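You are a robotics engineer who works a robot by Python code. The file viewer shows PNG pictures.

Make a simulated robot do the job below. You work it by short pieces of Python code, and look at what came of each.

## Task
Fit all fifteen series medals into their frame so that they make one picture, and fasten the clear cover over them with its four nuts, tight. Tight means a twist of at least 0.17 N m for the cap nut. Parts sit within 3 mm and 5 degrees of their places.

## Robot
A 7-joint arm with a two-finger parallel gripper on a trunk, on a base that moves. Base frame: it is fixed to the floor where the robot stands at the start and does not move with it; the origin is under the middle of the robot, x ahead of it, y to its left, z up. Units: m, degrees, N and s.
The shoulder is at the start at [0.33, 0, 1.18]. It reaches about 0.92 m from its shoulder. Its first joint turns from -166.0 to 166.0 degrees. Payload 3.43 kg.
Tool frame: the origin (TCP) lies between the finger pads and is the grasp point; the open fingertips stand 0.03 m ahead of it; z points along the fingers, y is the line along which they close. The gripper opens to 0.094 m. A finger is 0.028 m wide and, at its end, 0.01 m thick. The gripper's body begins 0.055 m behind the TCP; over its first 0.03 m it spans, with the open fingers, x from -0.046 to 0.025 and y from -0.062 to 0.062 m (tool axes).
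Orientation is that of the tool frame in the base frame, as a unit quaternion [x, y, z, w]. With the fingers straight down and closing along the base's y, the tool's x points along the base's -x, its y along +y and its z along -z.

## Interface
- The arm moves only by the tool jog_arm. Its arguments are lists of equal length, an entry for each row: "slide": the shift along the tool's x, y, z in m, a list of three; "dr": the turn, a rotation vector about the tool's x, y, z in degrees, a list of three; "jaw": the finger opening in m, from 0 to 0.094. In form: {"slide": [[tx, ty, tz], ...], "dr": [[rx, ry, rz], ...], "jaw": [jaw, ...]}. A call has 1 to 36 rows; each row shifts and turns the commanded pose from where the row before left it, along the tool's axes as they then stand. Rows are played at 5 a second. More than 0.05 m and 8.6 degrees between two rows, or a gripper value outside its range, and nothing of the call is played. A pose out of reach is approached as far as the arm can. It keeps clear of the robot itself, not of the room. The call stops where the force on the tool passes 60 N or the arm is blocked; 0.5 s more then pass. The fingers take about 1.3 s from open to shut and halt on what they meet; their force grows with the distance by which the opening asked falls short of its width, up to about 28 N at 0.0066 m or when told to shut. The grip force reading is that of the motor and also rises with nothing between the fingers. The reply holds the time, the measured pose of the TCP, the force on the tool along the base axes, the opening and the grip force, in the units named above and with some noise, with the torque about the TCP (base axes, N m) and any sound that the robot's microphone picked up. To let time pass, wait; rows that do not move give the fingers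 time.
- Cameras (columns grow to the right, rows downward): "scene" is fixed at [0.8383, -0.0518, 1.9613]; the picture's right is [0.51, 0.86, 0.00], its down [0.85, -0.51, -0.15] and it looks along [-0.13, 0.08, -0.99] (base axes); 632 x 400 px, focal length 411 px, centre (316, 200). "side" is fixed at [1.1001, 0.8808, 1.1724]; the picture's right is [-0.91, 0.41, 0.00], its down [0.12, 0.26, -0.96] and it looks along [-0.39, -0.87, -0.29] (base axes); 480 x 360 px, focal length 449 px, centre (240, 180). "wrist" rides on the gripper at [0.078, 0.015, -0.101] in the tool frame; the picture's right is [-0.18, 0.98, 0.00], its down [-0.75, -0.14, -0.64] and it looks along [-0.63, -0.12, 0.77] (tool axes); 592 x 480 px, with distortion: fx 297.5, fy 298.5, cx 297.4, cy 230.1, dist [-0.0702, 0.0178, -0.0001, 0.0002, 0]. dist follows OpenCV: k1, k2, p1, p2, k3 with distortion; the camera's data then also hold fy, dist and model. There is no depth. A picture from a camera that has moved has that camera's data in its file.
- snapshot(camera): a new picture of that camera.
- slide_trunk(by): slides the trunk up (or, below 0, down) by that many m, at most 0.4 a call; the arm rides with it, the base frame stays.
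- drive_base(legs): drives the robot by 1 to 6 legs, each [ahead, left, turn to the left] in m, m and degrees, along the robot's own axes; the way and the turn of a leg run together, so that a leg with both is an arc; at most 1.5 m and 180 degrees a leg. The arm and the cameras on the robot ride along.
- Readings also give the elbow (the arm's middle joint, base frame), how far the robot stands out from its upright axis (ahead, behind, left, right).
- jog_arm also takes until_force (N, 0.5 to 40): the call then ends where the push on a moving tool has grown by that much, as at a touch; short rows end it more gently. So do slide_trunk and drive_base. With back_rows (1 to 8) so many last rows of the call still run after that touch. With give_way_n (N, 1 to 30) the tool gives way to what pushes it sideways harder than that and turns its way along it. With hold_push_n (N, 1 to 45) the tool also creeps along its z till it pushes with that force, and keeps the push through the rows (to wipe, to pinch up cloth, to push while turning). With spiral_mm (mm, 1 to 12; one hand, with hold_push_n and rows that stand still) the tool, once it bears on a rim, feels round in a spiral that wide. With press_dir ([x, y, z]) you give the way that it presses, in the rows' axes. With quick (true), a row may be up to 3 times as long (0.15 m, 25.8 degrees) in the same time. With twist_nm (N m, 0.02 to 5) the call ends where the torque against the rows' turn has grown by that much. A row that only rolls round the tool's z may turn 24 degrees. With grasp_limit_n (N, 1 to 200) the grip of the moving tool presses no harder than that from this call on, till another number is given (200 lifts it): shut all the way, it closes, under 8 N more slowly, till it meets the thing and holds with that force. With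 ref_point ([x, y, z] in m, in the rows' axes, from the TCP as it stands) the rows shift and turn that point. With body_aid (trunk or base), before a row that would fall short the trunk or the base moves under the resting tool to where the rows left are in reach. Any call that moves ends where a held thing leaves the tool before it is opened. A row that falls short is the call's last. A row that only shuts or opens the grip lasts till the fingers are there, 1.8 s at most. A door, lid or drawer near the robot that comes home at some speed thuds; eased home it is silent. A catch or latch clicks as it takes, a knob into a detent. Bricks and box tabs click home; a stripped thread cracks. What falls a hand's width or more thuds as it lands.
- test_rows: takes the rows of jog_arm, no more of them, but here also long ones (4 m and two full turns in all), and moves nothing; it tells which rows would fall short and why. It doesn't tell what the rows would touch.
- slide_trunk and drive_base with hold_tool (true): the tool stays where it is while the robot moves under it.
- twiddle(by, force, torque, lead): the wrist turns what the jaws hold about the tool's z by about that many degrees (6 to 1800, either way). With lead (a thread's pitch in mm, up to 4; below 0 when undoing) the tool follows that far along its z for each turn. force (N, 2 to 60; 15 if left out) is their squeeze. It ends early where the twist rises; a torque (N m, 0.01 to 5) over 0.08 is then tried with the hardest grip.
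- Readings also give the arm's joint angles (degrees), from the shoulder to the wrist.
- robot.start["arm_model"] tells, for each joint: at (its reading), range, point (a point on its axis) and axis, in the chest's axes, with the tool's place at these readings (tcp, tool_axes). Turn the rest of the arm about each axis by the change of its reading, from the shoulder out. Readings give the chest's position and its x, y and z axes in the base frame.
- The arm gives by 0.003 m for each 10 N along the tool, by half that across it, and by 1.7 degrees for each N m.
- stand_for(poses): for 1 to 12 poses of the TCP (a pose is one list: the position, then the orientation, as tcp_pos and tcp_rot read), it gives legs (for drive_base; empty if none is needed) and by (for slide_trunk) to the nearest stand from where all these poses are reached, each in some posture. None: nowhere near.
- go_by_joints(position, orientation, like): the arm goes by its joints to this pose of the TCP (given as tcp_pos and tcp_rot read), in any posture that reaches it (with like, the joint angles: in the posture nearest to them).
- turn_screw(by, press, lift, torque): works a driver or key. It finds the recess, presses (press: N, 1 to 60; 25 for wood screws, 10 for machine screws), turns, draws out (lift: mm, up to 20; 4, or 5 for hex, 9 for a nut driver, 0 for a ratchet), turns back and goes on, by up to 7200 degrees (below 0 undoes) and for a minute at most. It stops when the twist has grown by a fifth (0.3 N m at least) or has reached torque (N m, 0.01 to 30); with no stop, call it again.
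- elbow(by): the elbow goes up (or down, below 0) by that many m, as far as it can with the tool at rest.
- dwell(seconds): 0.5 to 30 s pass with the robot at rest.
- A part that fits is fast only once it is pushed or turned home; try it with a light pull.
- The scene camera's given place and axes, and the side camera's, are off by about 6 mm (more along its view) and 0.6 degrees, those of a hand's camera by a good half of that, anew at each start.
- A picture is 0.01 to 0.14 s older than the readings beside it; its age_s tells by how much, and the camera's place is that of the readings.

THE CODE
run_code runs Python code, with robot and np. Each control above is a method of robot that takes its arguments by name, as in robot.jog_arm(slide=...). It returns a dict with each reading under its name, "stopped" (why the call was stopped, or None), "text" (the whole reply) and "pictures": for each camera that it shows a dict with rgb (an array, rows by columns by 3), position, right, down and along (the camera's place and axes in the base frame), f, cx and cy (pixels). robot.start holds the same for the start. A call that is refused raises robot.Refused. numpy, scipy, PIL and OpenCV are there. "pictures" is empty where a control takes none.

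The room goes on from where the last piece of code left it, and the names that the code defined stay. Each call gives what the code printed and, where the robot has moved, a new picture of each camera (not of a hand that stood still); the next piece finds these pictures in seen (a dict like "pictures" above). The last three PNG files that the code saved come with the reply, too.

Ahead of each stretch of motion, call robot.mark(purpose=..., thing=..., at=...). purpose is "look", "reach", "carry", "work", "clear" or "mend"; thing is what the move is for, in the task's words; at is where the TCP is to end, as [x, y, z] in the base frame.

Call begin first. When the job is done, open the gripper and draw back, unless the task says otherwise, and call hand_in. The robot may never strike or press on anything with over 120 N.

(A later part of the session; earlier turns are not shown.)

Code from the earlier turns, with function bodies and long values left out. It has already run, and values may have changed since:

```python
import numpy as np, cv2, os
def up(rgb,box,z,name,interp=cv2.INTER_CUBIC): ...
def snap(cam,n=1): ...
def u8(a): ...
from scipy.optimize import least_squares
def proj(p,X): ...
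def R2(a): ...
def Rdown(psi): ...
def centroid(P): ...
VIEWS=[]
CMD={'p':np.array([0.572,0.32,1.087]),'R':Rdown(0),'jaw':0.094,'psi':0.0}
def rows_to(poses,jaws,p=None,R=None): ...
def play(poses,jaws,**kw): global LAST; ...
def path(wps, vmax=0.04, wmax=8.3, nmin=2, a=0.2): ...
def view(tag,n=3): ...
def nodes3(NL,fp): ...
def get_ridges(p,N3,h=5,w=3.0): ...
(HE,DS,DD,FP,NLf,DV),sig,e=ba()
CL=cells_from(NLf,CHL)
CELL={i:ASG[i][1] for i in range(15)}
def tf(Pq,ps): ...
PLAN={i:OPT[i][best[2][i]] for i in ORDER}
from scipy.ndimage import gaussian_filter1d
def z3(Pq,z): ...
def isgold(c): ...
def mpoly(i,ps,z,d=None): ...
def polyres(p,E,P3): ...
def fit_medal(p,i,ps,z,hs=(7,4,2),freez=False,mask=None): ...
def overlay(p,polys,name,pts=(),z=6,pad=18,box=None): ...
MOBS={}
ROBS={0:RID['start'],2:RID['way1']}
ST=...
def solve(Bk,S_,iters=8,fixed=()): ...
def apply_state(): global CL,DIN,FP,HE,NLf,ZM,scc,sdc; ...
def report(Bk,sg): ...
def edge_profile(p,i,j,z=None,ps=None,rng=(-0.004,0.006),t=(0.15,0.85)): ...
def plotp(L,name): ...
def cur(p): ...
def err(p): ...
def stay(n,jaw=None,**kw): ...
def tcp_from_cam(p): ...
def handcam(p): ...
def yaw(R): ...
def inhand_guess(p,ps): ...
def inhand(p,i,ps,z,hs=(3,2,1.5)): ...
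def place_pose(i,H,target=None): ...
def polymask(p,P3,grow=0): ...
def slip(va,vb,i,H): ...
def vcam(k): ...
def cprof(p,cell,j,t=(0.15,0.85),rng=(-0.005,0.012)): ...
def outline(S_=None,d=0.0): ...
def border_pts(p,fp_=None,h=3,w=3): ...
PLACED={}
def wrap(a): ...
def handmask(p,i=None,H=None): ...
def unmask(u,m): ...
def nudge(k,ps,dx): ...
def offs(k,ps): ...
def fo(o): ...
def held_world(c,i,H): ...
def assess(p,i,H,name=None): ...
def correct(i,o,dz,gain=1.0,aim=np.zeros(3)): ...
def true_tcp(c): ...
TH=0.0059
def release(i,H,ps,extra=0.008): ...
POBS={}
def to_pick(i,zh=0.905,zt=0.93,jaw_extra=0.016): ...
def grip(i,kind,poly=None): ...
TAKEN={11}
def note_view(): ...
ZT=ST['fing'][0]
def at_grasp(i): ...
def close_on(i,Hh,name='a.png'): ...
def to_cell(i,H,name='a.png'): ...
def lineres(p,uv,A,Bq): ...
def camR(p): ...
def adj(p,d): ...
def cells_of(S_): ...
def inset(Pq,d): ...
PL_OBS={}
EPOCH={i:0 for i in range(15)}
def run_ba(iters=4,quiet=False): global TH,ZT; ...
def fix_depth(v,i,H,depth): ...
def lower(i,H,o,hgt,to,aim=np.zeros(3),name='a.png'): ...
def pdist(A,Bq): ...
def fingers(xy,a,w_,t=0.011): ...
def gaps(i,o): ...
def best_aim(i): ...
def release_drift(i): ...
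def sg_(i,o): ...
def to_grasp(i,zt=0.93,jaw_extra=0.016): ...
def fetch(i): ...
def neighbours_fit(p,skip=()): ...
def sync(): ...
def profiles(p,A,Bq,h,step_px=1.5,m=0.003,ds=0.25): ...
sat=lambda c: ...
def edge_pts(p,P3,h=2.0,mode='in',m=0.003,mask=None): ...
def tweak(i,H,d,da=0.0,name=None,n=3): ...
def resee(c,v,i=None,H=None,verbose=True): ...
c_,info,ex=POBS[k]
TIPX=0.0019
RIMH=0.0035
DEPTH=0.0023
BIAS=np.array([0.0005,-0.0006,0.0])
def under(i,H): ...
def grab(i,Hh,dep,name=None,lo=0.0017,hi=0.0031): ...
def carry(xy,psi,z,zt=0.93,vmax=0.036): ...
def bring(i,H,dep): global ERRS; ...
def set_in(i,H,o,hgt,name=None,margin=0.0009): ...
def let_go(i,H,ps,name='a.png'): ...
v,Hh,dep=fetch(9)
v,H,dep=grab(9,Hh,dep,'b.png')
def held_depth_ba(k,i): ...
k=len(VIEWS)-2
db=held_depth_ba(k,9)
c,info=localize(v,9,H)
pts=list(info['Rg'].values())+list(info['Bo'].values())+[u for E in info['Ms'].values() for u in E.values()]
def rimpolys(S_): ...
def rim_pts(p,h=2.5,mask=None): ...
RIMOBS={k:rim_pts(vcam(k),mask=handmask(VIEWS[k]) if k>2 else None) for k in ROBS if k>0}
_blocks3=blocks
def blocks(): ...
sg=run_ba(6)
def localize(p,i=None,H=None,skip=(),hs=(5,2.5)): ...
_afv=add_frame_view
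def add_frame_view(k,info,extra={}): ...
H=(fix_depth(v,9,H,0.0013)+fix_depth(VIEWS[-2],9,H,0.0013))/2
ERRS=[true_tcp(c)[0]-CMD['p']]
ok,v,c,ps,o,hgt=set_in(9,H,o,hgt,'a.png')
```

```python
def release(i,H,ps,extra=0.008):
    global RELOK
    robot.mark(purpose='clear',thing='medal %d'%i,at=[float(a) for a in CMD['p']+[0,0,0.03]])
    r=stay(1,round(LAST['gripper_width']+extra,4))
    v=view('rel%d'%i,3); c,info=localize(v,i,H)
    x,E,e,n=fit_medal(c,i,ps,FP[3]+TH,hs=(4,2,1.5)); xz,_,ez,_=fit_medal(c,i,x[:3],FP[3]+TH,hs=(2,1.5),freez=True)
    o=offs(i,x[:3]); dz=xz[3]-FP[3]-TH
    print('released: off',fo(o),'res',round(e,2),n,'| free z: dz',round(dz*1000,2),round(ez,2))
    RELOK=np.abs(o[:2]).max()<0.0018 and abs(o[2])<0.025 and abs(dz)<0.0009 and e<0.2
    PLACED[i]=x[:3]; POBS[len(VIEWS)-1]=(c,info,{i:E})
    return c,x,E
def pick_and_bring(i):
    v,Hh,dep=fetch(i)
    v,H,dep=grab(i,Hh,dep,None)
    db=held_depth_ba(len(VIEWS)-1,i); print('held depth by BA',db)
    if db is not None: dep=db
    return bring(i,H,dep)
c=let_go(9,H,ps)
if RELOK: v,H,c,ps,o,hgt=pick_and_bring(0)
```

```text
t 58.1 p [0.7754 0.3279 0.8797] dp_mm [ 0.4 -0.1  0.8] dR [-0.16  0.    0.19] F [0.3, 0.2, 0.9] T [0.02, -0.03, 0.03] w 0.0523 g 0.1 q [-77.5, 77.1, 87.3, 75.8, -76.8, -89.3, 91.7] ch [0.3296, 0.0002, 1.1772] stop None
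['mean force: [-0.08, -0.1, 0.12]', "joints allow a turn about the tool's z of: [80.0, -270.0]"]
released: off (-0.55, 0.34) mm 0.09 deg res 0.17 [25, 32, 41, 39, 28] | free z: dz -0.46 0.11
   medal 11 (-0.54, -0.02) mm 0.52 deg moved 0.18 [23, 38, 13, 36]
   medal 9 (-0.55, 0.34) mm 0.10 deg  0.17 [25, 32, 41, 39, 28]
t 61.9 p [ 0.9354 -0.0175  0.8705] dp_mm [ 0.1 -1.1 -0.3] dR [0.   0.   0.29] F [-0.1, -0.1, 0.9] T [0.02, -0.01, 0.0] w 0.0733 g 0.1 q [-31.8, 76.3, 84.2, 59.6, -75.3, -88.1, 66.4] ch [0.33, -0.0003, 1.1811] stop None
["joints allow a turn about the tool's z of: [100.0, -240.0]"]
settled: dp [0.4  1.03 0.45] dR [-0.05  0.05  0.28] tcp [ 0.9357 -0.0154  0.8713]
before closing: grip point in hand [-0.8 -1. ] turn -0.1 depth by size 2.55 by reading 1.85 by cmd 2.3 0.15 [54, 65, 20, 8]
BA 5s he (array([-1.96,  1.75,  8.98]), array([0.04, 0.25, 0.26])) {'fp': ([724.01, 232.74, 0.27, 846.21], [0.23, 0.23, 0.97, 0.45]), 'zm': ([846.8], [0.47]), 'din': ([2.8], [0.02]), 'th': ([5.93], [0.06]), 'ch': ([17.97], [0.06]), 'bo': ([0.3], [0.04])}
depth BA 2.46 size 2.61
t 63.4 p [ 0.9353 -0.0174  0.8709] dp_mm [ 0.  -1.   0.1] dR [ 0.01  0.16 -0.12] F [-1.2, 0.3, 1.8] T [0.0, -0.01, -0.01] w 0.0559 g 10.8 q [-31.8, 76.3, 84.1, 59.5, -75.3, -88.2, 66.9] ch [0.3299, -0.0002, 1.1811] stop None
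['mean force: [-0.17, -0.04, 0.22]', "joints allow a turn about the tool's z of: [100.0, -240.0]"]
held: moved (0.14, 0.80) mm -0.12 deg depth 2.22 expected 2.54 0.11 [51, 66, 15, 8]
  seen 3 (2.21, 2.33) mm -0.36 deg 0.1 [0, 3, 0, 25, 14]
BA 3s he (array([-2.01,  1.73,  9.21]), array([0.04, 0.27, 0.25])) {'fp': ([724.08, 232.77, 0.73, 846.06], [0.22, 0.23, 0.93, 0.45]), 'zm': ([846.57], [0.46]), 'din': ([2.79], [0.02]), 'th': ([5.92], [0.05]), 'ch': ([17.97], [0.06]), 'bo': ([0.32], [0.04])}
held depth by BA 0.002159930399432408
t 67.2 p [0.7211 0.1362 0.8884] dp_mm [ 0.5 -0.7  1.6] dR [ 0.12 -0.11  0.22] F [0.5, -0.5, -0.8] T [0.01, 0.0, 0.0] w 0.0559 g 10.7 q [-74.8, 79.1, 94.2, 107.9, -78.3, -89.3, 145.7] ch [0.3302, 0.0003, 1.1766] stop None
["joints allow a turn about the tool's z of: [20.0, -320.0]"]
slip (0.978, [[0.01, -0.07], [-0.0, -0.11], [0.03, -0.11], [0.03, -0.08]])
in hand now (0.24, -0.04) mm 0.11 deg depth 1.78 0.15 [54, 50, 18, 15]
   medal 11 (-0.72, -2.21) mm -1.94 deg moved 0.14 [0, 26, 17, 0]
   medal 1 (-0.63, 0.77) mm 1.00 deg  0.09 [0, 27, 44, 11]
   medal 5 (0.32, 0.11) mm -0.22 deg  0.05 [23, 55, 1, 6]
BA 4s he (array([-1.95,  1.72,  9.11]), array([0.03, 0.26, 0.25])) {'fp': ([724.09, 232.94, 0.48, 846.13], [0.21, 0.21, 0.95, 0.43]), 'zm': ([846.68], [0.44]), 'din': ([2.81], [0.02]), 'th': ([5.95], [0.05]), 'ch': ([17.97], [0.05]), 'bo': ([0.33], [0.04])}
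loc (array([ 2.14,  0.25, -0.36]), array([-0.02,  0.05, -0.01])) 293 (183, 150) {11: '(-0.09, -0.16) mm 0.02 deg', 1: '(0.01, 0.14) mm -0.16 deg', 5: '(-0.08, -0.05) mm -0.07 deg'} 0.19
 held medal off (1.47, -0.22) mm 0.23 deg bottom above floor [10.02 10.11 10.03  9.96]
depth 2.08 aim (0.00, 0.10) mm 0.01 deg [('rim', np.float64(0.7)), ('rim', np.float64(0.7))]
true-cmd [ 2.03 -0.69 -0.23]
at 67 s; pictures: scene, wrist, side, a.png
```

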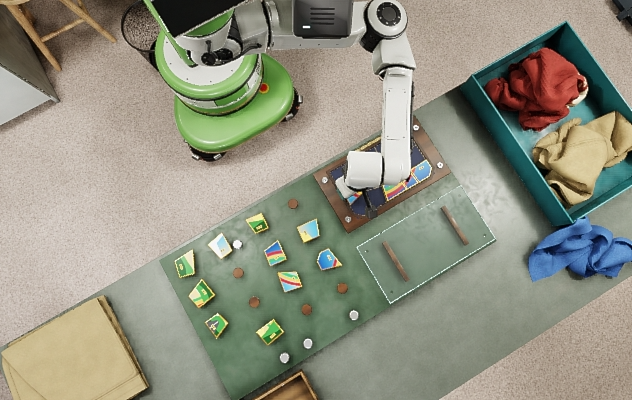

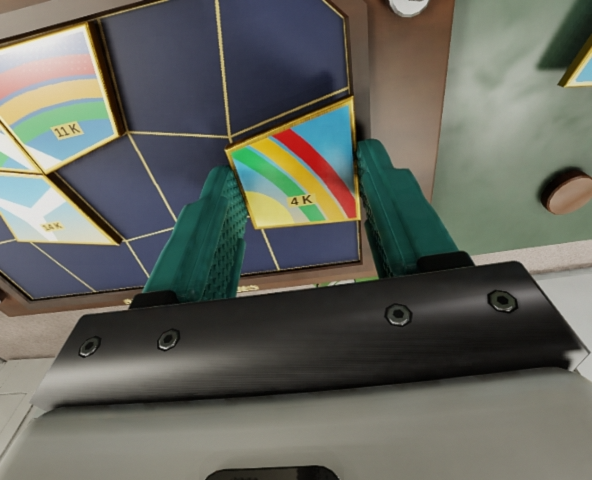

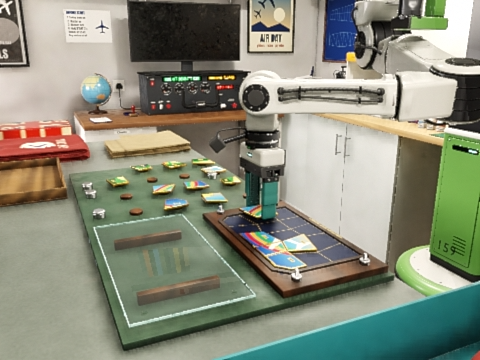

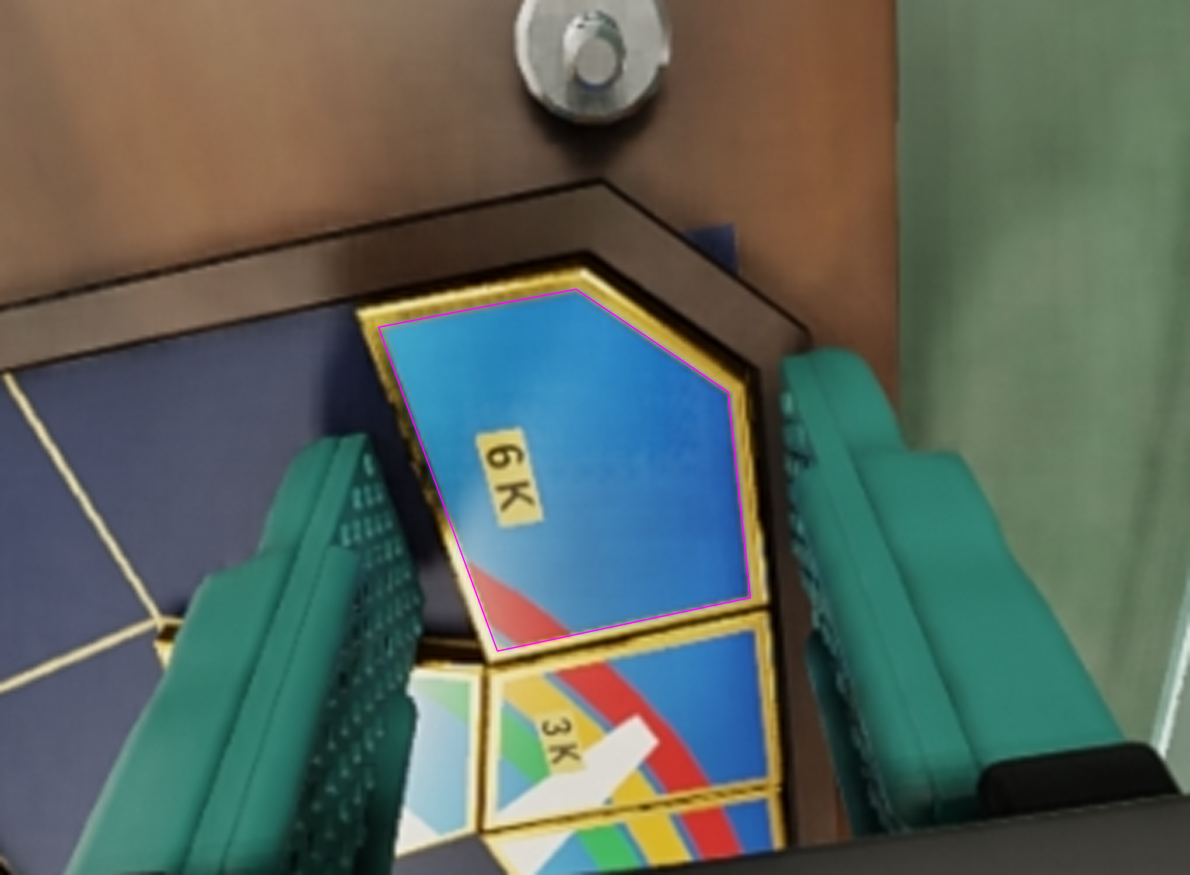

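```python
_ep=edge_pts
def edge_pts(p,P3,h=2.0,mode='in',m=0.003,mask=None):
    out={}; cen3=P3.mean(0)
    for j in range(len(P3)):
        A,Bq=P3[j],P3[(j+1)%len(P3)]
        uv,nr,o,Pp,ok,t=profiles(p,A,Bq,h+2.5,m=m)
        if not ok.any(): out[j]=np.zeros((0,2)); continue
        k0=np.where(ok)[0][0]; X0=A+(Bq-A)*t[k0]
        if (proj(p,X0+(X0-cen3)*0.02)[0]-uv[k0])@nr[k0]<0: nr=-nr; Pp=Pp[:,::-1]
        Pp=gaussian_filter1d(Pp,1.2,axis=1); G=np.linalg.norm(np.gradient(Pp,axis=1)*4,axis=2); pts=[]; inn=np.abs(o)<=h
        for k in np.where(ok)[0]:
            if mask is not None and mask[int(uv[k,1]),int(uv[k,0])]: continue
            g=G[k]; Q=Pp[k]
            for a in np.where(inn&(g>=np.roll(g,1))&(g>np.roll(g,-1))&(g>14))[0]:
                I_=Q[a-7]; J_=Q[a-4]
                if (I_[0]>=I_[1]>I_[2]+8 and I_[0]<150 and I_[1]>0.45*I_[0]) or I_.max()<45 or (J_[0]>=J_[1]>J_[2]+8 and J_[0]<0.7*Q[a+5,0] and J_[1]>0.5*J_[0]): continue
                if isgold(Q[a+5]) and (not isgold(I_) or (sat(I_)<0.33 and sat(Q[a+5])-sat(I_)>0.2)) and np.linalg.norm(Q[a-9]-Q[a-6])<0.3*np.linalg.norm(Q[a+5]-Q[a-6]):
                    lo,hi=a-3,a+4; ww=np.maximum(g[lo:hi]-0.6*g[a],0); pts.append(uv[k]+nr[k]*(ww*o[lo:hi]).sum()/ww.sum()); break
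        out[j]=np.array(pts).reshape(-1,2)
    return out
k=len(VIEWS)-1
MOBS.pop((k-1,3),None); PL_OBS.pop((k,11,EPOCH[11]),None)
c,info=localize(v,0,H); add_frame_view(k,info); run_ba(4); sync()
for a,p in enumerate(VIEWS):
    if 'v%d'%a in ST and a>0:
        t_,Rw=true_tcp(vcam(a)); print(a,p['tag'],round(p['cmd']['psi']),np.round(p['cmd']['p'],2),'true-cmd',np.round((t_-p['cmd']['p'])*1000,1),'true-read',np.round((t_-tcp_from_cam(p)[0])*1000,1))
print({a:fo(offs(a,q)) for a,q in PLACED.items()})
c,ps,o,hgt=assess(v,0,H); ERRS=[true_tcp(c)[0]-CMD['p']]; BIAS=np.array([0.001,-0.0003,0])
ok,v,c,ps,o,hgt=set_in(0,H,o,hgt); print(ok)
```

```text
BA 4s he (array([-1.93,  1.74,  8.96]), array([0.03, 0.24, 0.27])) {'fp': ([724.04, 232.93, 0.1, 846.25], [0.21, 0.21, 0.95, 0.43]), 'zm': ([846.84], [0.45]), 'din': ([2.81], [0.02]), 'th': ([5.95], [0.05]), 'ch': ([17.98], [0.05]), 'bo': ([0.33], [0.04])}
2 way1b -25 [0.63 0.24 1.  ] true-cmd [-0.7 -2.   1.2] true-read [-0.1  1.8  0.3]
3 hover11 -93 [ 0.67 -0.02  0.92] true-cmd [-0.7 -1.4  0.9] true-read [-0.6 -0.9  0.3]
4 grasp11 -95 [ 0.67 -0.02  0.87] true-cmd [ 1.  -0.7  0.1] true-read [0.4 0.2 0.4]
6 over11 3 [0.77 0.28 0.89] true-cmd [-1.7 -1.   0.5] true-read [-0.6  0.4  0.1]
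12 rel11 3 [0.77 0.28 0.88] true-cmd [-1.  -0.8  0.1] true-read [-0.8  0.7  0.1]
13 hover1 4 [ 0.94 -0.13  0.9 ] true-cmd [-2.  -1.9  0.3] true-read [-0.6 -0.1  0.5]
14 grasp1 5 [ 0.95 -0.13  0.87] true-cmd [-0.6 -1.4 -0. ] true-read [ 0.2  1.8 -0.8]
16 over1 -84 [0.78 0.23 0.89] true-cmd [ 1.9 -0.3 -0.2] true-read [ 0.1 -0.4 -0.9]
19 rel1 -85 [0.77 0.23 0.88] true-cmd [1.9 0.7 0.4] true-read [ 0.3 -0.8  0.2]
20 grasp5 -26 [ 0.84 -0.24  0.87] true-cmd [-0.1  0.3  0.7] true-read [ 0.3 -0.2 -0.6]
22 over5 77 [0.72 0.28 0.89] true-cmd [ 0.1 -1.7 -0.1] true-read [-0.7  0.5  0.4]
27 rel5 77 [0.72 0.28 0.88] true-cmd [ 0.7 -0.8 -0.8] true-read [-0.8  1.7  0.1]
28 grasp9 -3 [ 0.76 -0.24  0.87] true-cmd [-1.1 -0.5 -0.3] true-read [0.4 0.9 0.4]
29 held9 -3 [ 0.76 -0.24  0.87] true-cmd [-0.6 -0.8  0.5] true-read [-0.2  0.2  0.2]
30 over9 -90 [0.78 0.33 0.89] true-cmd [1.8 1.2 0. ] true-read [ 0.4 -1.1 -0.1]
32 rel9 -90 [0.77 0.33 0.88] true-cmd [ 0.8  0.8 -0.4] true-read [ 1.8  0.  -0.1]
33 grasp0 -94 [ 0.94 -0.02  0.87] true-cmd [ 0.7 -0.2  0.1] true-read [ 0.3 -1.3 -0.4]
34 held0 -94 [ 0.94 -0.02  0.87] true-cmd [-0.3  0.6  0.3] true-read [-0.7 -0.8  0.1]
35 over0 -179 [0.72 0.14 0.89] true-cmd [ 1.9 -0.7 -0.3] true-read [-0.5 -2.2  0.4]
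{11: '(-0.58, -0.18) mm 1.19 deg', 1: '(-0.73, 0.83) mm 0.74 deg', 5: '(0.50, 0.21) mm 0.11 deg', 9: '(-0.53, 0.34) mm 0.11 deg'}
loc (array([ 2.17,  0.35, -0.25]), array([-0.02,  0.05, -0.01])) 293 (184, 151) {11: '(-0.09, -0.10) mm -0.00 deg', 1: '(0.01, 0.13) mm -0.15 deg', 5: '(-0.07, -0.05) mm -0.07 deg'} 0.19
 held medal off (1.40, -0.22) mm 0.25 deg bottom above floor [9.89 9.98 9.9  9.83]
t 68.3 p [0.7197 0.1362 0.8807] dp_mm [ 0.2 -0.8  1.5] dR [ 0.    0.   -0.11] F [-0.8, 0.4, -1.3] T [-0.01, 0.0, 0.01] w 0.0559 g 11.2 q [-75.0, 78.5, 94.9, 107.7, -77.7, -88.9, 146.3] ch [0.3302, 0.0002, 1.1766] stop None
['mean force: [0.03, -0.03, -1.7]', "joints allow a turn about the tool's z of: [20.0, -330.0]"]
slip (1.0, [[0.01, -0.0], [0.01, 0.01], [0.0, 0.01], [0.0, -0.0]])
loc (array([ 0.04,  0.07, -0.26]), array([0.06, 0.07, 0.01])) 302 (178, 104) {11: '(-0.11, -0.06) mm 0.00 deg', 1: '(0.01, 0.12) mm -0.12 deg', 5: '(-0.08, -0.04) mm -0.07 deg'} 0.17
 held medal off (0.37, 0.10) mm -0.10 deg bottom above floor [2.5  2.62 2.69 2.55]
true-cmd [ 2.01 -0.54 -0.01] hmin 1.5 vs aim (0.37, 0.00) mm -0.11 deg [('rim', np.float64(0.6)), ('rim', np.float64(0.8))]
True
at 68 s; pictures: scene, wrist, side
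```

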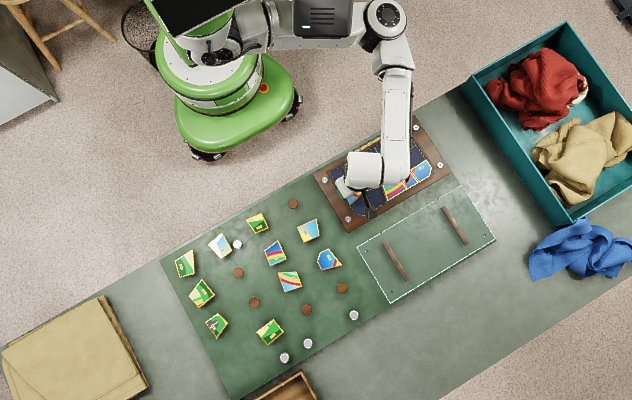

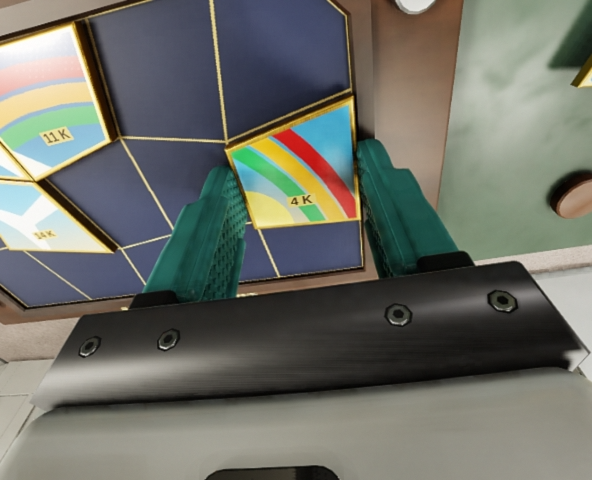

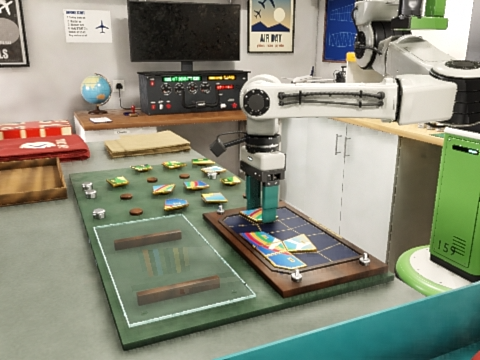

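```python
def bias_at(psi):
    A=[];b=[]
    for a,p in enumerate(VIEWS):
        if 'v%d'%a in ST and a>2:
            e=true_tcp(vcam(a))[0]-p['cmd']['p']+(np.array([0.0008,0.0011,0]) if a<=13 else 0); w_=1.0 if a in ROBS else 0.4
            A.append(w_*np.c_[np.eye(2),R2(np.radians(p['cmd']['psi']))]); b.append(w_*e[:2])
    x=np.linalg.lstsq(np.vstack(A),np.concatenate(b),rcond=None)[0]
    return np.r_[x[:2]+R2(np.radians(psi))@x[2:],0]
def do_medal(i):
    global BIAS,v,H,c,ps,o,hgt,ok
    BIAS=bias_at(PLAN[i][2]); print('bias',np.round(BIAS*1000,2))
    v,H,c,ps,o,hgt=pick_and_bring(i)
    if np.abs(o[:2]).max()>0.004 or abs(o[2])>0.03: print('large offset'); return
    for t in range(2):
        ok,v,c,ps,o,hgt=set_in(i,H,o,hgt,'b.png')
        if ok: break
    if ok: c=let_go(i,H,ps); print('RELOK',RELOK)
c=let_go(0,H,ps,'c.png')
if RELOK: do_medal(8)
```

```text
t 69.3 p [0.72   0.1365 0.8808] dp_mm [ 0.5 -0.5  1.6] dR [ 0.    0.   -0.11] F [1.1, -0.5, 0.4] T [0.0, -0.01, 0.01] w 0.0619 g 0.1 q [-75.0, 78.5, 94.8, 107.6, -77.7, -88.9, 146.4] ch [0.3302, 0.0002, 1.1766] stop None
['mean force: [0.07, 0.07, -0.42]', "joints allow a turn about the tool's z of: [20.0, -330.0]"]
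released: off (0.53, 0.21) mm -0.02 deg res 0.17 [57, 64, 18, 19] | free z: dz 0.2 0.15
   medal 1 (-0.63, 0.76) mm 0.98 deg  0.06 [0, 25, 46, 7]
   medal 5 (0.30, 0.10) mm -0.12 deg  0.02 [17, 57, 2, 0]
   medal 0 (0.53, 0.22) mm -0.02 deg  0.17 [58, 64, 18, 19]
bias [-0.04  0.26  0.  ]
t 72.3 p [ 0.7661 -0.1318  0.8725] dp_mm [1.6 1.  1.5] dR [-0.23  0.01  0.02] F [0.1, -0.8, -0.2] T [0.0, 0.02, -0.02] w 0.0639 g 0.1 q [-35.1, 75.8, 92.3, 98.6, -75.6, -89.8, 122.6] ch [0.3297, -0.0012, 1.181] stop None
["joints allow a turn about the tool's z of: [50.0, -300.0]"]
settled: dp [3.02 1.22 0.41] dR [-0.11 -0.01  0.18] tcp [ 0.7675 -0.1316  0.8714]
  seen 3 (0.28, -0.15) mm -0.83 deg 0.04 [17, 20, 0, 0, 0]
  seen 4 (0.49, 1.94) mm 0.26 deg 0.15 [18, 73, 13, 0]
  seen 7 (0.71, 0.90) mm 0.32 deg 0.08 [35, 33, 16, 3]
before closing: grip point in hand [ 2.6 -0.4] turn -0.0 depth by size 1.16 by reading 1.89 by cmd 2.3 0.11 [45, 45, 57, 34]
BA 6s he (array([-1.92,  1.78,  8.87]), array([0.04, 0.25, 0.26])) {'fp': ([724.04, 232.94, 0.12, 846.33], [0.2, 0.2, 0.93, 0.4]), 'zm': ([846.85], [0.42]), 'din': ([2.81], [0.01]), 'th': ([5.96], [0.04]), 'ch': ([17.98], [0.05]), 'bo': ([0.34], [0.04])}
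depth BA 1.17 size 1.24
t 72.7 p [ 0.7657 -0.1327  0.8718] dp_mm [1.2 0.1 1.9] dR [-0.23  0.01  0.02] F [0.0, -0.6, -0.1] T [-0.02, 0.0, 0.01] w 0.0639 g 0.1 q [-35.1, 75.7, 92.4, 98.5, -75.5, -89.7, 122.7] ch [0.3297, -0.0012, 1.181] stop None
["joints allow a turn about the tool's z of: [50.0, -300.0]"]
settled: dp [3.66 1.77 0.19] dR [-0.1  -0.02  0.14] tcp [ 0.7682 -0.131   0.8701]
  seen 3 (0.90, 1.27) mm -0.27 deg 0.05 [15, 20, 0, 0, 0]
  seen 4 (0.87, 1.74) mm 0.04 deg 0.14 [18, 73, 14, 0]
  seen 7 (1.11, 1.29) mm 0.22 deg 0.08 [35, 32, 16, 2]
before closing: grip point in hand [ 2.8 -0.2] turn -0.0 depth by size 2.77 by reading 3.21 by cmd 3.4 0.12 [45, 43, 57, 34]
BA 5s he (array([-1.92,  1.79,  8.85]), array([0.04, 0.26, 0.26])) {'fp': ([724.05, 232.97, 0.07, 846.4], [0.19, 0.2, 0.89, 0.39]), 'zm': ([846.8], [0.41]), 'din': ([2.8], [0.01]), 'th': ([5.97], [0.04]), 'ch': ([17.97], [0.05]), 'bo': ([0.37], [0.03])}
depth now 0.002736306994748236
t 74.3 p [ 0.7653 -0.1329  0.8721] dp_mm [ 0.8 -0.1  2.2] dR [-0.11  0.12  0.02] F [-0.3, -0.4, 2.0] T [-0.01, 0.01, -0.04] w 0.0463 g 10.4 q [-35.1, 75.6, 92.3, 98.5, -75.5, -89.7, 122.7] ch [0.3296, -0.0012, 1.181] stop None
['mean force: [-0.25, -0.04, 0.23]', "joints allow a turn about the tool's z of: [50.0, -300.0]"]
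held: moved (-0.42, -0.05) mm -0.17 deg depth 2.7 expected 2.74 0.12 [45, 39, 57, 23]
  seen 3 (0.80, 1.06) mm -0.30 deg 0.03 [14, 24, 0, 0, 0]
  seen 4 (0.77, 1.36) mm -0.07 deg 0.14 [17, 72, 14, 0]
  seen 7 (0.96, 1.07) mm 0.06 deg 0.08 [35, 30, 30, 11]
BA 5s he (array([-1.92,  1.8 ,  8.85]), array([0.05, 0.26, 0.26])) {'fp': ([724.06, 232.98, 0.17, 846.4], [0.19, 0.2, 0.89, 0.39]), 'zm': ([846.77], [0.4]), 'din': ([2.8], [0.01]), 'th': ([5.97], [0.04]), 'ch': ([17.98], [0.05]), 'bo': ([0.37], [0.03])}
held depth by BA 0.0025033086487760148
t 80.3 p [0.773  0.1831 0.8873] dp_mm [-0.1 -0.4  0.6] dR [-0.14 -0.21 -0.31] F [-0.3, 1.2, -1.1] T [-0.04, 0.01, 0.0] w 0.0463 g 10.3 q [-72.0, 73.0, 85.9, 94.0, -73.3, -94.9, -6.9] ch [0.3296, -0.001, 1.1806] stop None
["joints allow a turn about the tool's z of: [180.0, -170.0]"]
slip (0.925, [[0.29, 0.06], [0.3, 0.11], [0.25, 0.12], [0.24, 0.07]])
in hand now (0.01, 0.05) mm 0.01 deg depth 2.62 0.1 [45, 23, 58, 29]
   medal 11 (-0.47, 0.19) mm 0.21 deg moved 0.08 [42, 51, 3, 43]
   medal 1 (-0.71, 0.77) mm 0.69 deg  0.11 [39, 11, 73, 41]
   medal 5 (1.69, -0.69) mm 0.59 deg moved 0.08 [51, 13, 0, 0]
   medal 0 (0.31, 0.27) mm -0.03 deg  0.1 [44, 78, 10, 66]
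BA 7s he (array([-1.9 ,  1.81,  8.86]), array([0.05, 0.26, 0.26])) {'fp': ([724.09, 232.89, 0.22, 846.3], [0.19, 0.19, 0.91, 0.38]), 'zm': ([846.82], [0.39]), 'din': ([2.82], [0.01]), 'th': ([5.96], [0.04]), 'ch': ([17.99], [0.05]), 'bo': ([0.35], [0.03])}
loc (array([ 0.73,  0.15, -0.89]), array([0.02, 0.04, 0.01])) 146 (65, 38) {11: '(0.03, 0.00) mm -0.02 deg', 1: '(0.03, -0.03) mm -0.02 deg', 9: '(0.05, 0.05) mm 0.04 deg', 0: '(-0.08, -0.02) mm -0.01 deg'} 0.1
 held medal off (0.08, 0.06) mm -0.35 deg bottom above floor [10.08 10.07  9.97 10.  ]
depth 2.58 aim (-0.13, 0.10) mm 0.02 deg [('rim', np.float64(0.7)), ('rim', np.float64(0.7)), (1, np.float64(1.2)), (1, np.float64(1.7))]
true-cmd [ 0.09  0.1  -0.46]
t 81.3 p [0.7724 0.1835 0.8811] dp_mm [-0.6  0.1 -0.8] dR [-0.13 -0.1  -0.11] F [-1.3, -1.0, -0.4] T [0.01, 0.03, -0.02] w 0.0463 g 10.4 q [-72.1, 72.6, 86.2, 94.1, -72.9, -94.7, -7.3] ch [0.3296, -0.0011, 1.1806] stop None
['mean force: [-0.2, 0.28, -1.28]', "joints allow a turn about the tool's z of: [180.0, -170.0]"]
slip (1.0, [[0.02, -0.03], [0.02, -0.02], [0.01, -0.02], [0.01, -0.03]])
loc (array([ 1.14, -0.35, -0.56]), array([0.04, 0.05, 0.07])) 94 (59, 36) {11: '(-0.09, -0.03) mm -0.01 deg', 1: '(-0.06, -0.02) mm 0.06 deg', 9: '(-0.03, 0.03) mm 0.02 deg', 0: '(-0.07, -0.01) mm 0.03 deg'} 0.11
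 held medal off (-0.96, -0.05) mm 0.19 deg bottom above floor [5.53 5.57 5.4  5.39]
true-cmd [-0.86  0.04 -0.22] hmin 4.5 vs aim (-0.88, -0.14) mm 0.18 deg [('rim', np.float64(1.7)), ('rim', np.float64(1.5)), (1, np.float64(1.6)), (1, np.float64(2.0))]
t 82.1 p [0.7744 0.1838 0.8832] dp_mm [1.1 0.3 1.4] dR [-0.14 -0.21  0.07] F [0.3, -0.3, -0.6] T [0.02, -0.01, 0.03] w 0.0463 g 10.9 q [-72.0, 72.6, 86.1, 93.8, -72.9, -94.7, -7.2] ch [0.3296, -0.001, 1.1806] stop None
['mean force: [-0.26, -0.09, -1.21]', "joints allow a turn about the tool's z of: [180.0, -170.0]"]
slip (1.0, [[-0.0, -0.01], [0.0, -0.0], [-0.01, 0.0], [-0.01, -0.01]])
loc (array([ 0.72, -1.55,  0.56]), array([ 0.05,  0.02, -0.04])) 133 (60, 35) {11: '(0.08, 0.03) mm -0.02 deg', 1: '(0.03, -0.00) mm -0.03 deg', 9: '(0.05, 0.11) mm 0.05 deg', 0: '(-0.07, -0.01) mm 0.00 deg'} 0.1
 held medal off (0.13, 0.29) mm 0.14 deg bottom above floor [6.07 6.03 5.94 5.99]
true-cmd [-0.08  0.26  0.35] hmin 4.5 vs aim (0.21, 0.20) mm 0.12 deg [('rim', np.float64(0.6)), ('rim', np.float64(0.4)), (1, np.float64(1.0)), (1, np.float64(1.5))]
t 83.1 p [0.7746 0.1839 0.8828] dp_mm [1.3 0.4 1. ] dR [-0.13 -0.1   0.07] F [0.6, -0.2, 0.4] T [-0.01, 0.01, -0.03] w 0.0525 g 0.1 q [-72.0, 72.6, 86.1, 93.8, -72.9, -94.7, -7.1] ch [0.3296, -0.0011, 1.1806] stop None
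['mean force: [0.11, -0.03, -0.87]', "joints allow a turn about the tool's z of: [180.0, -170.0]"]
released: off (0.17, 0.45) mm -0.07 deg res 0.09 [44, 36, 56, 32] | free z: dz 0.21 0.09
   medal 11 (-0.40, 0.26) mm 0.21 deg  0.08 [43, 52, 0, 43]
   medal 1 (-0.70, 0.81) mm 0.69 deg  0.07 [33, 9, 75, 46]
   medal 5 (1.70, -0.62) mm 0.38 deg moved 0.06 [52, 15, 0, 0]
   medal 0 (0.34, 0.23) mm -0.09 deg  0.13 [44, 80, 8, 68]
   medal 8 (0.17, 0.45) mm -0.07 deg  0.09 [44, 36, 56, 32]
RELOK True
at 83 s; pictures: scene, wrist, side, c.png, b.png, a.png
```

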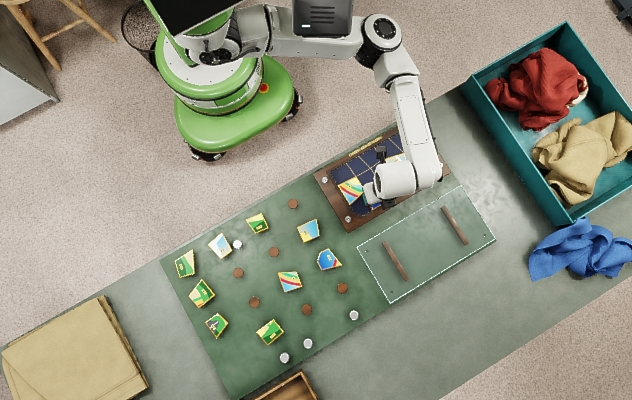

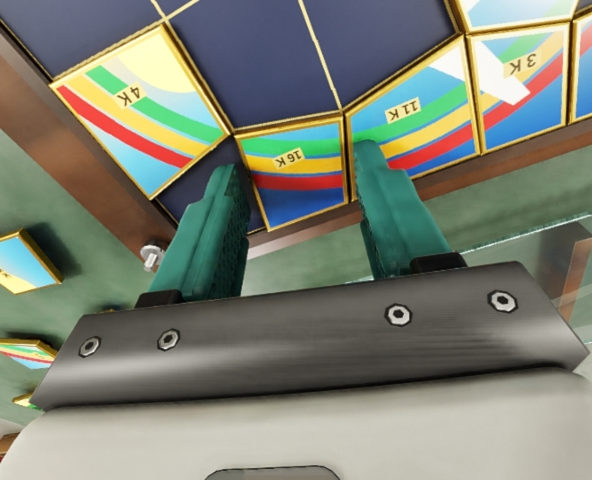

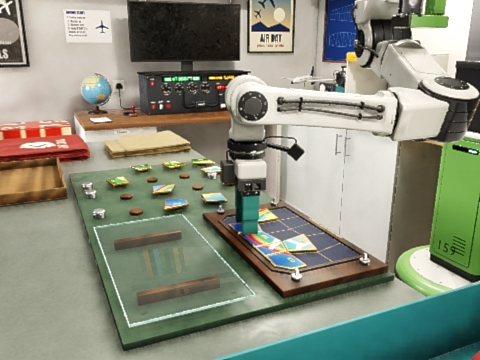

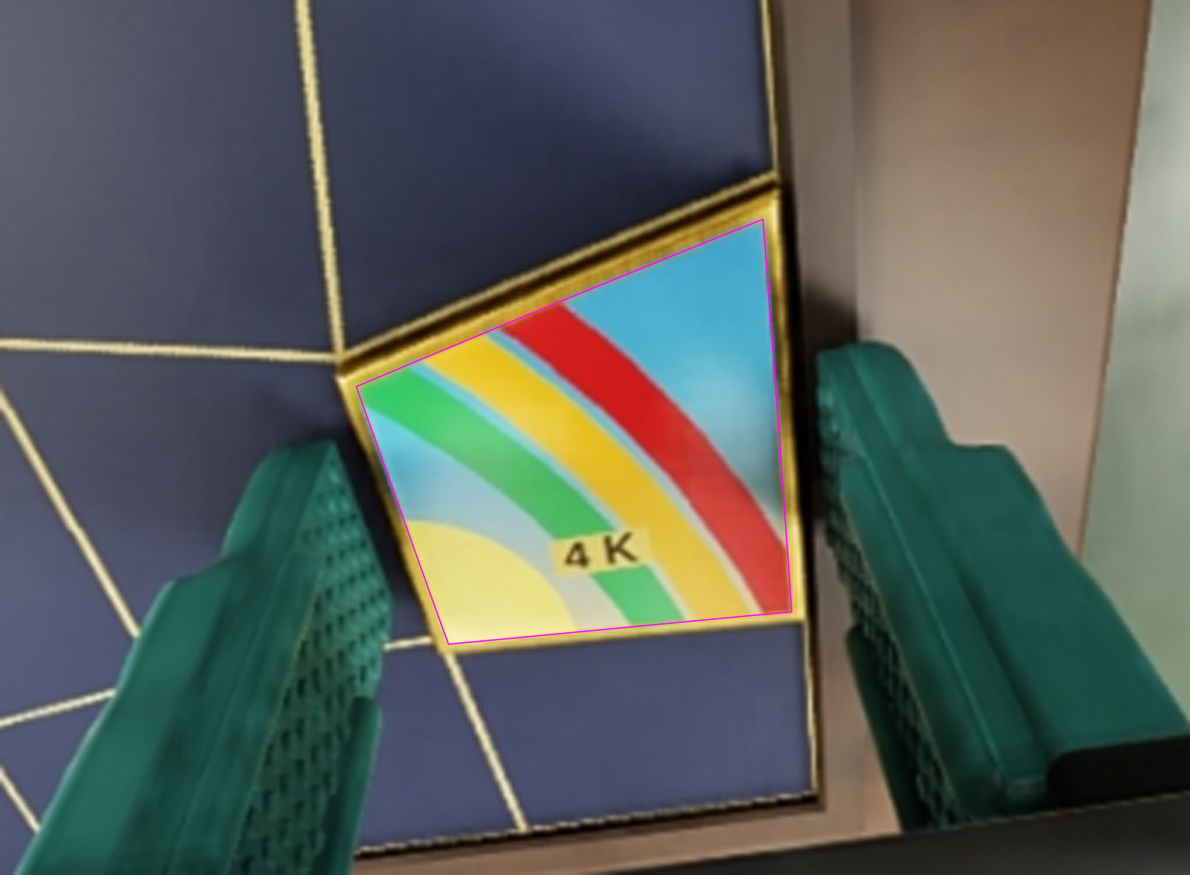

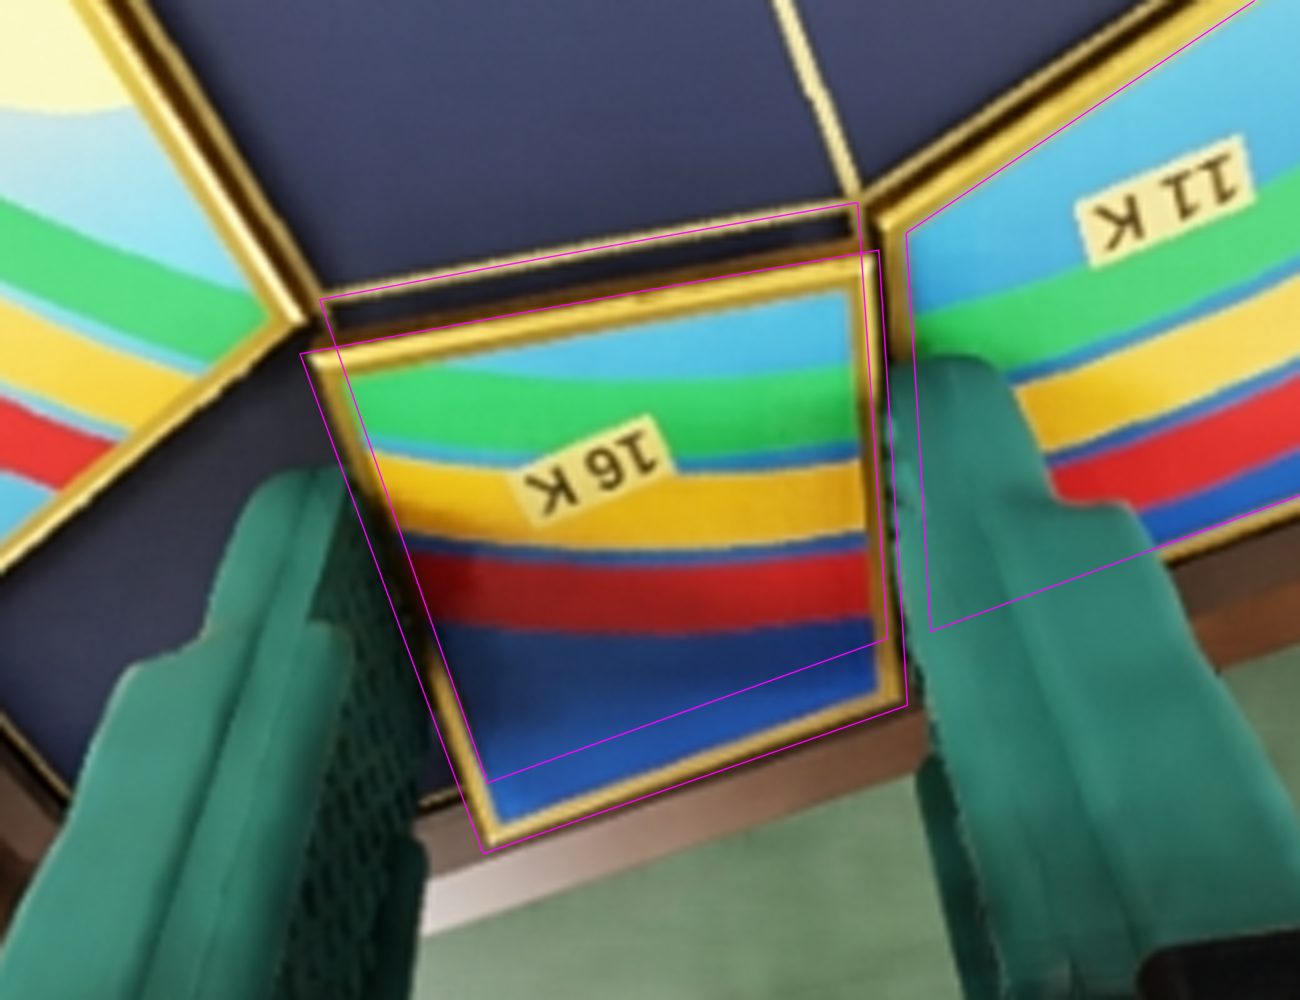

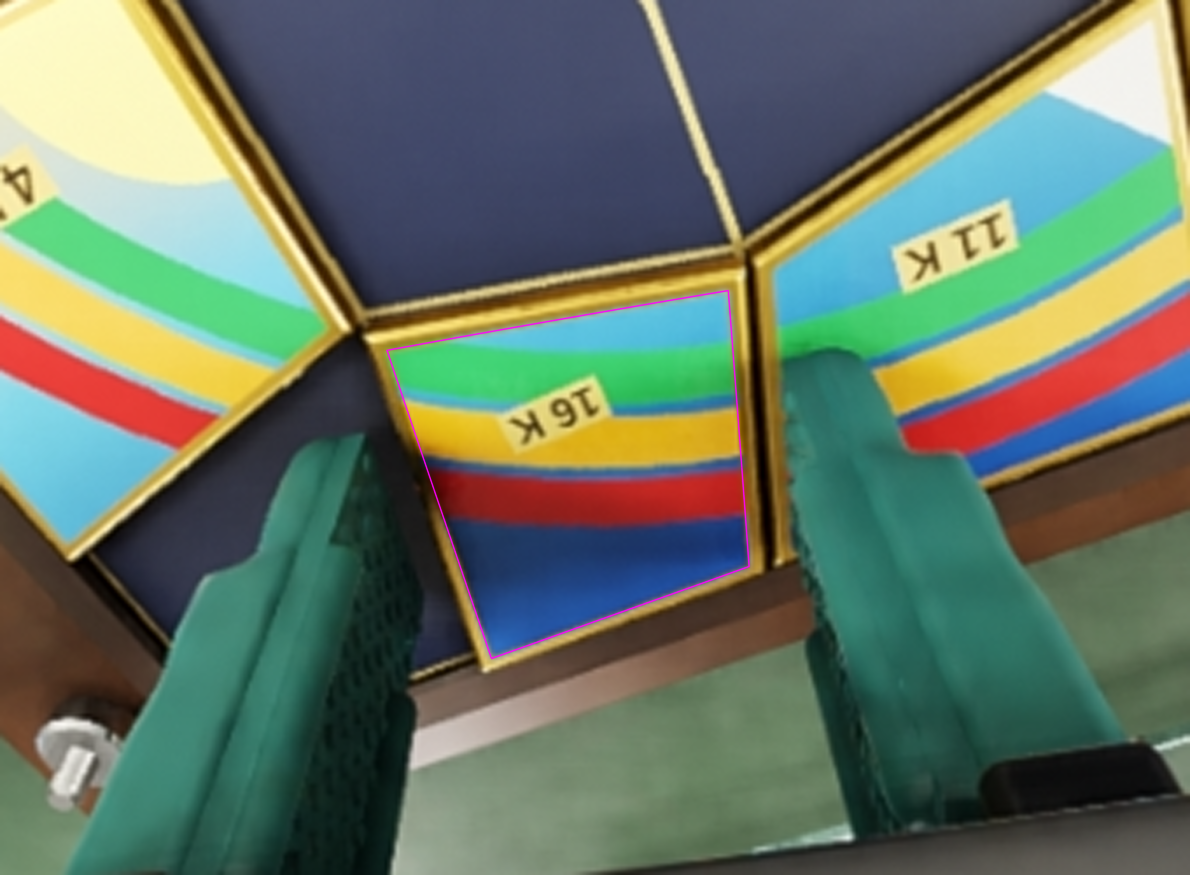

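```python
v=VIEWS[-1]; c,info=localize(v)
E=edge_pts(c,mpoly(5,PLACED[5],FP[3]+TH),4)
overlay(c,[mpoly(a,q,FP[3]+TH) for a,q in PLACED.items() if a in(5,11,1,9)],'a.png',E.values(),box=(420,0,592,90),z=8);
p=snap('side',2); up(u8(p['avg']),(210,195,350,280),9,'b.png',cv2.INTER_LANCZOS4)
```

```text
at 83 s; pictures: a.png, b.png
```

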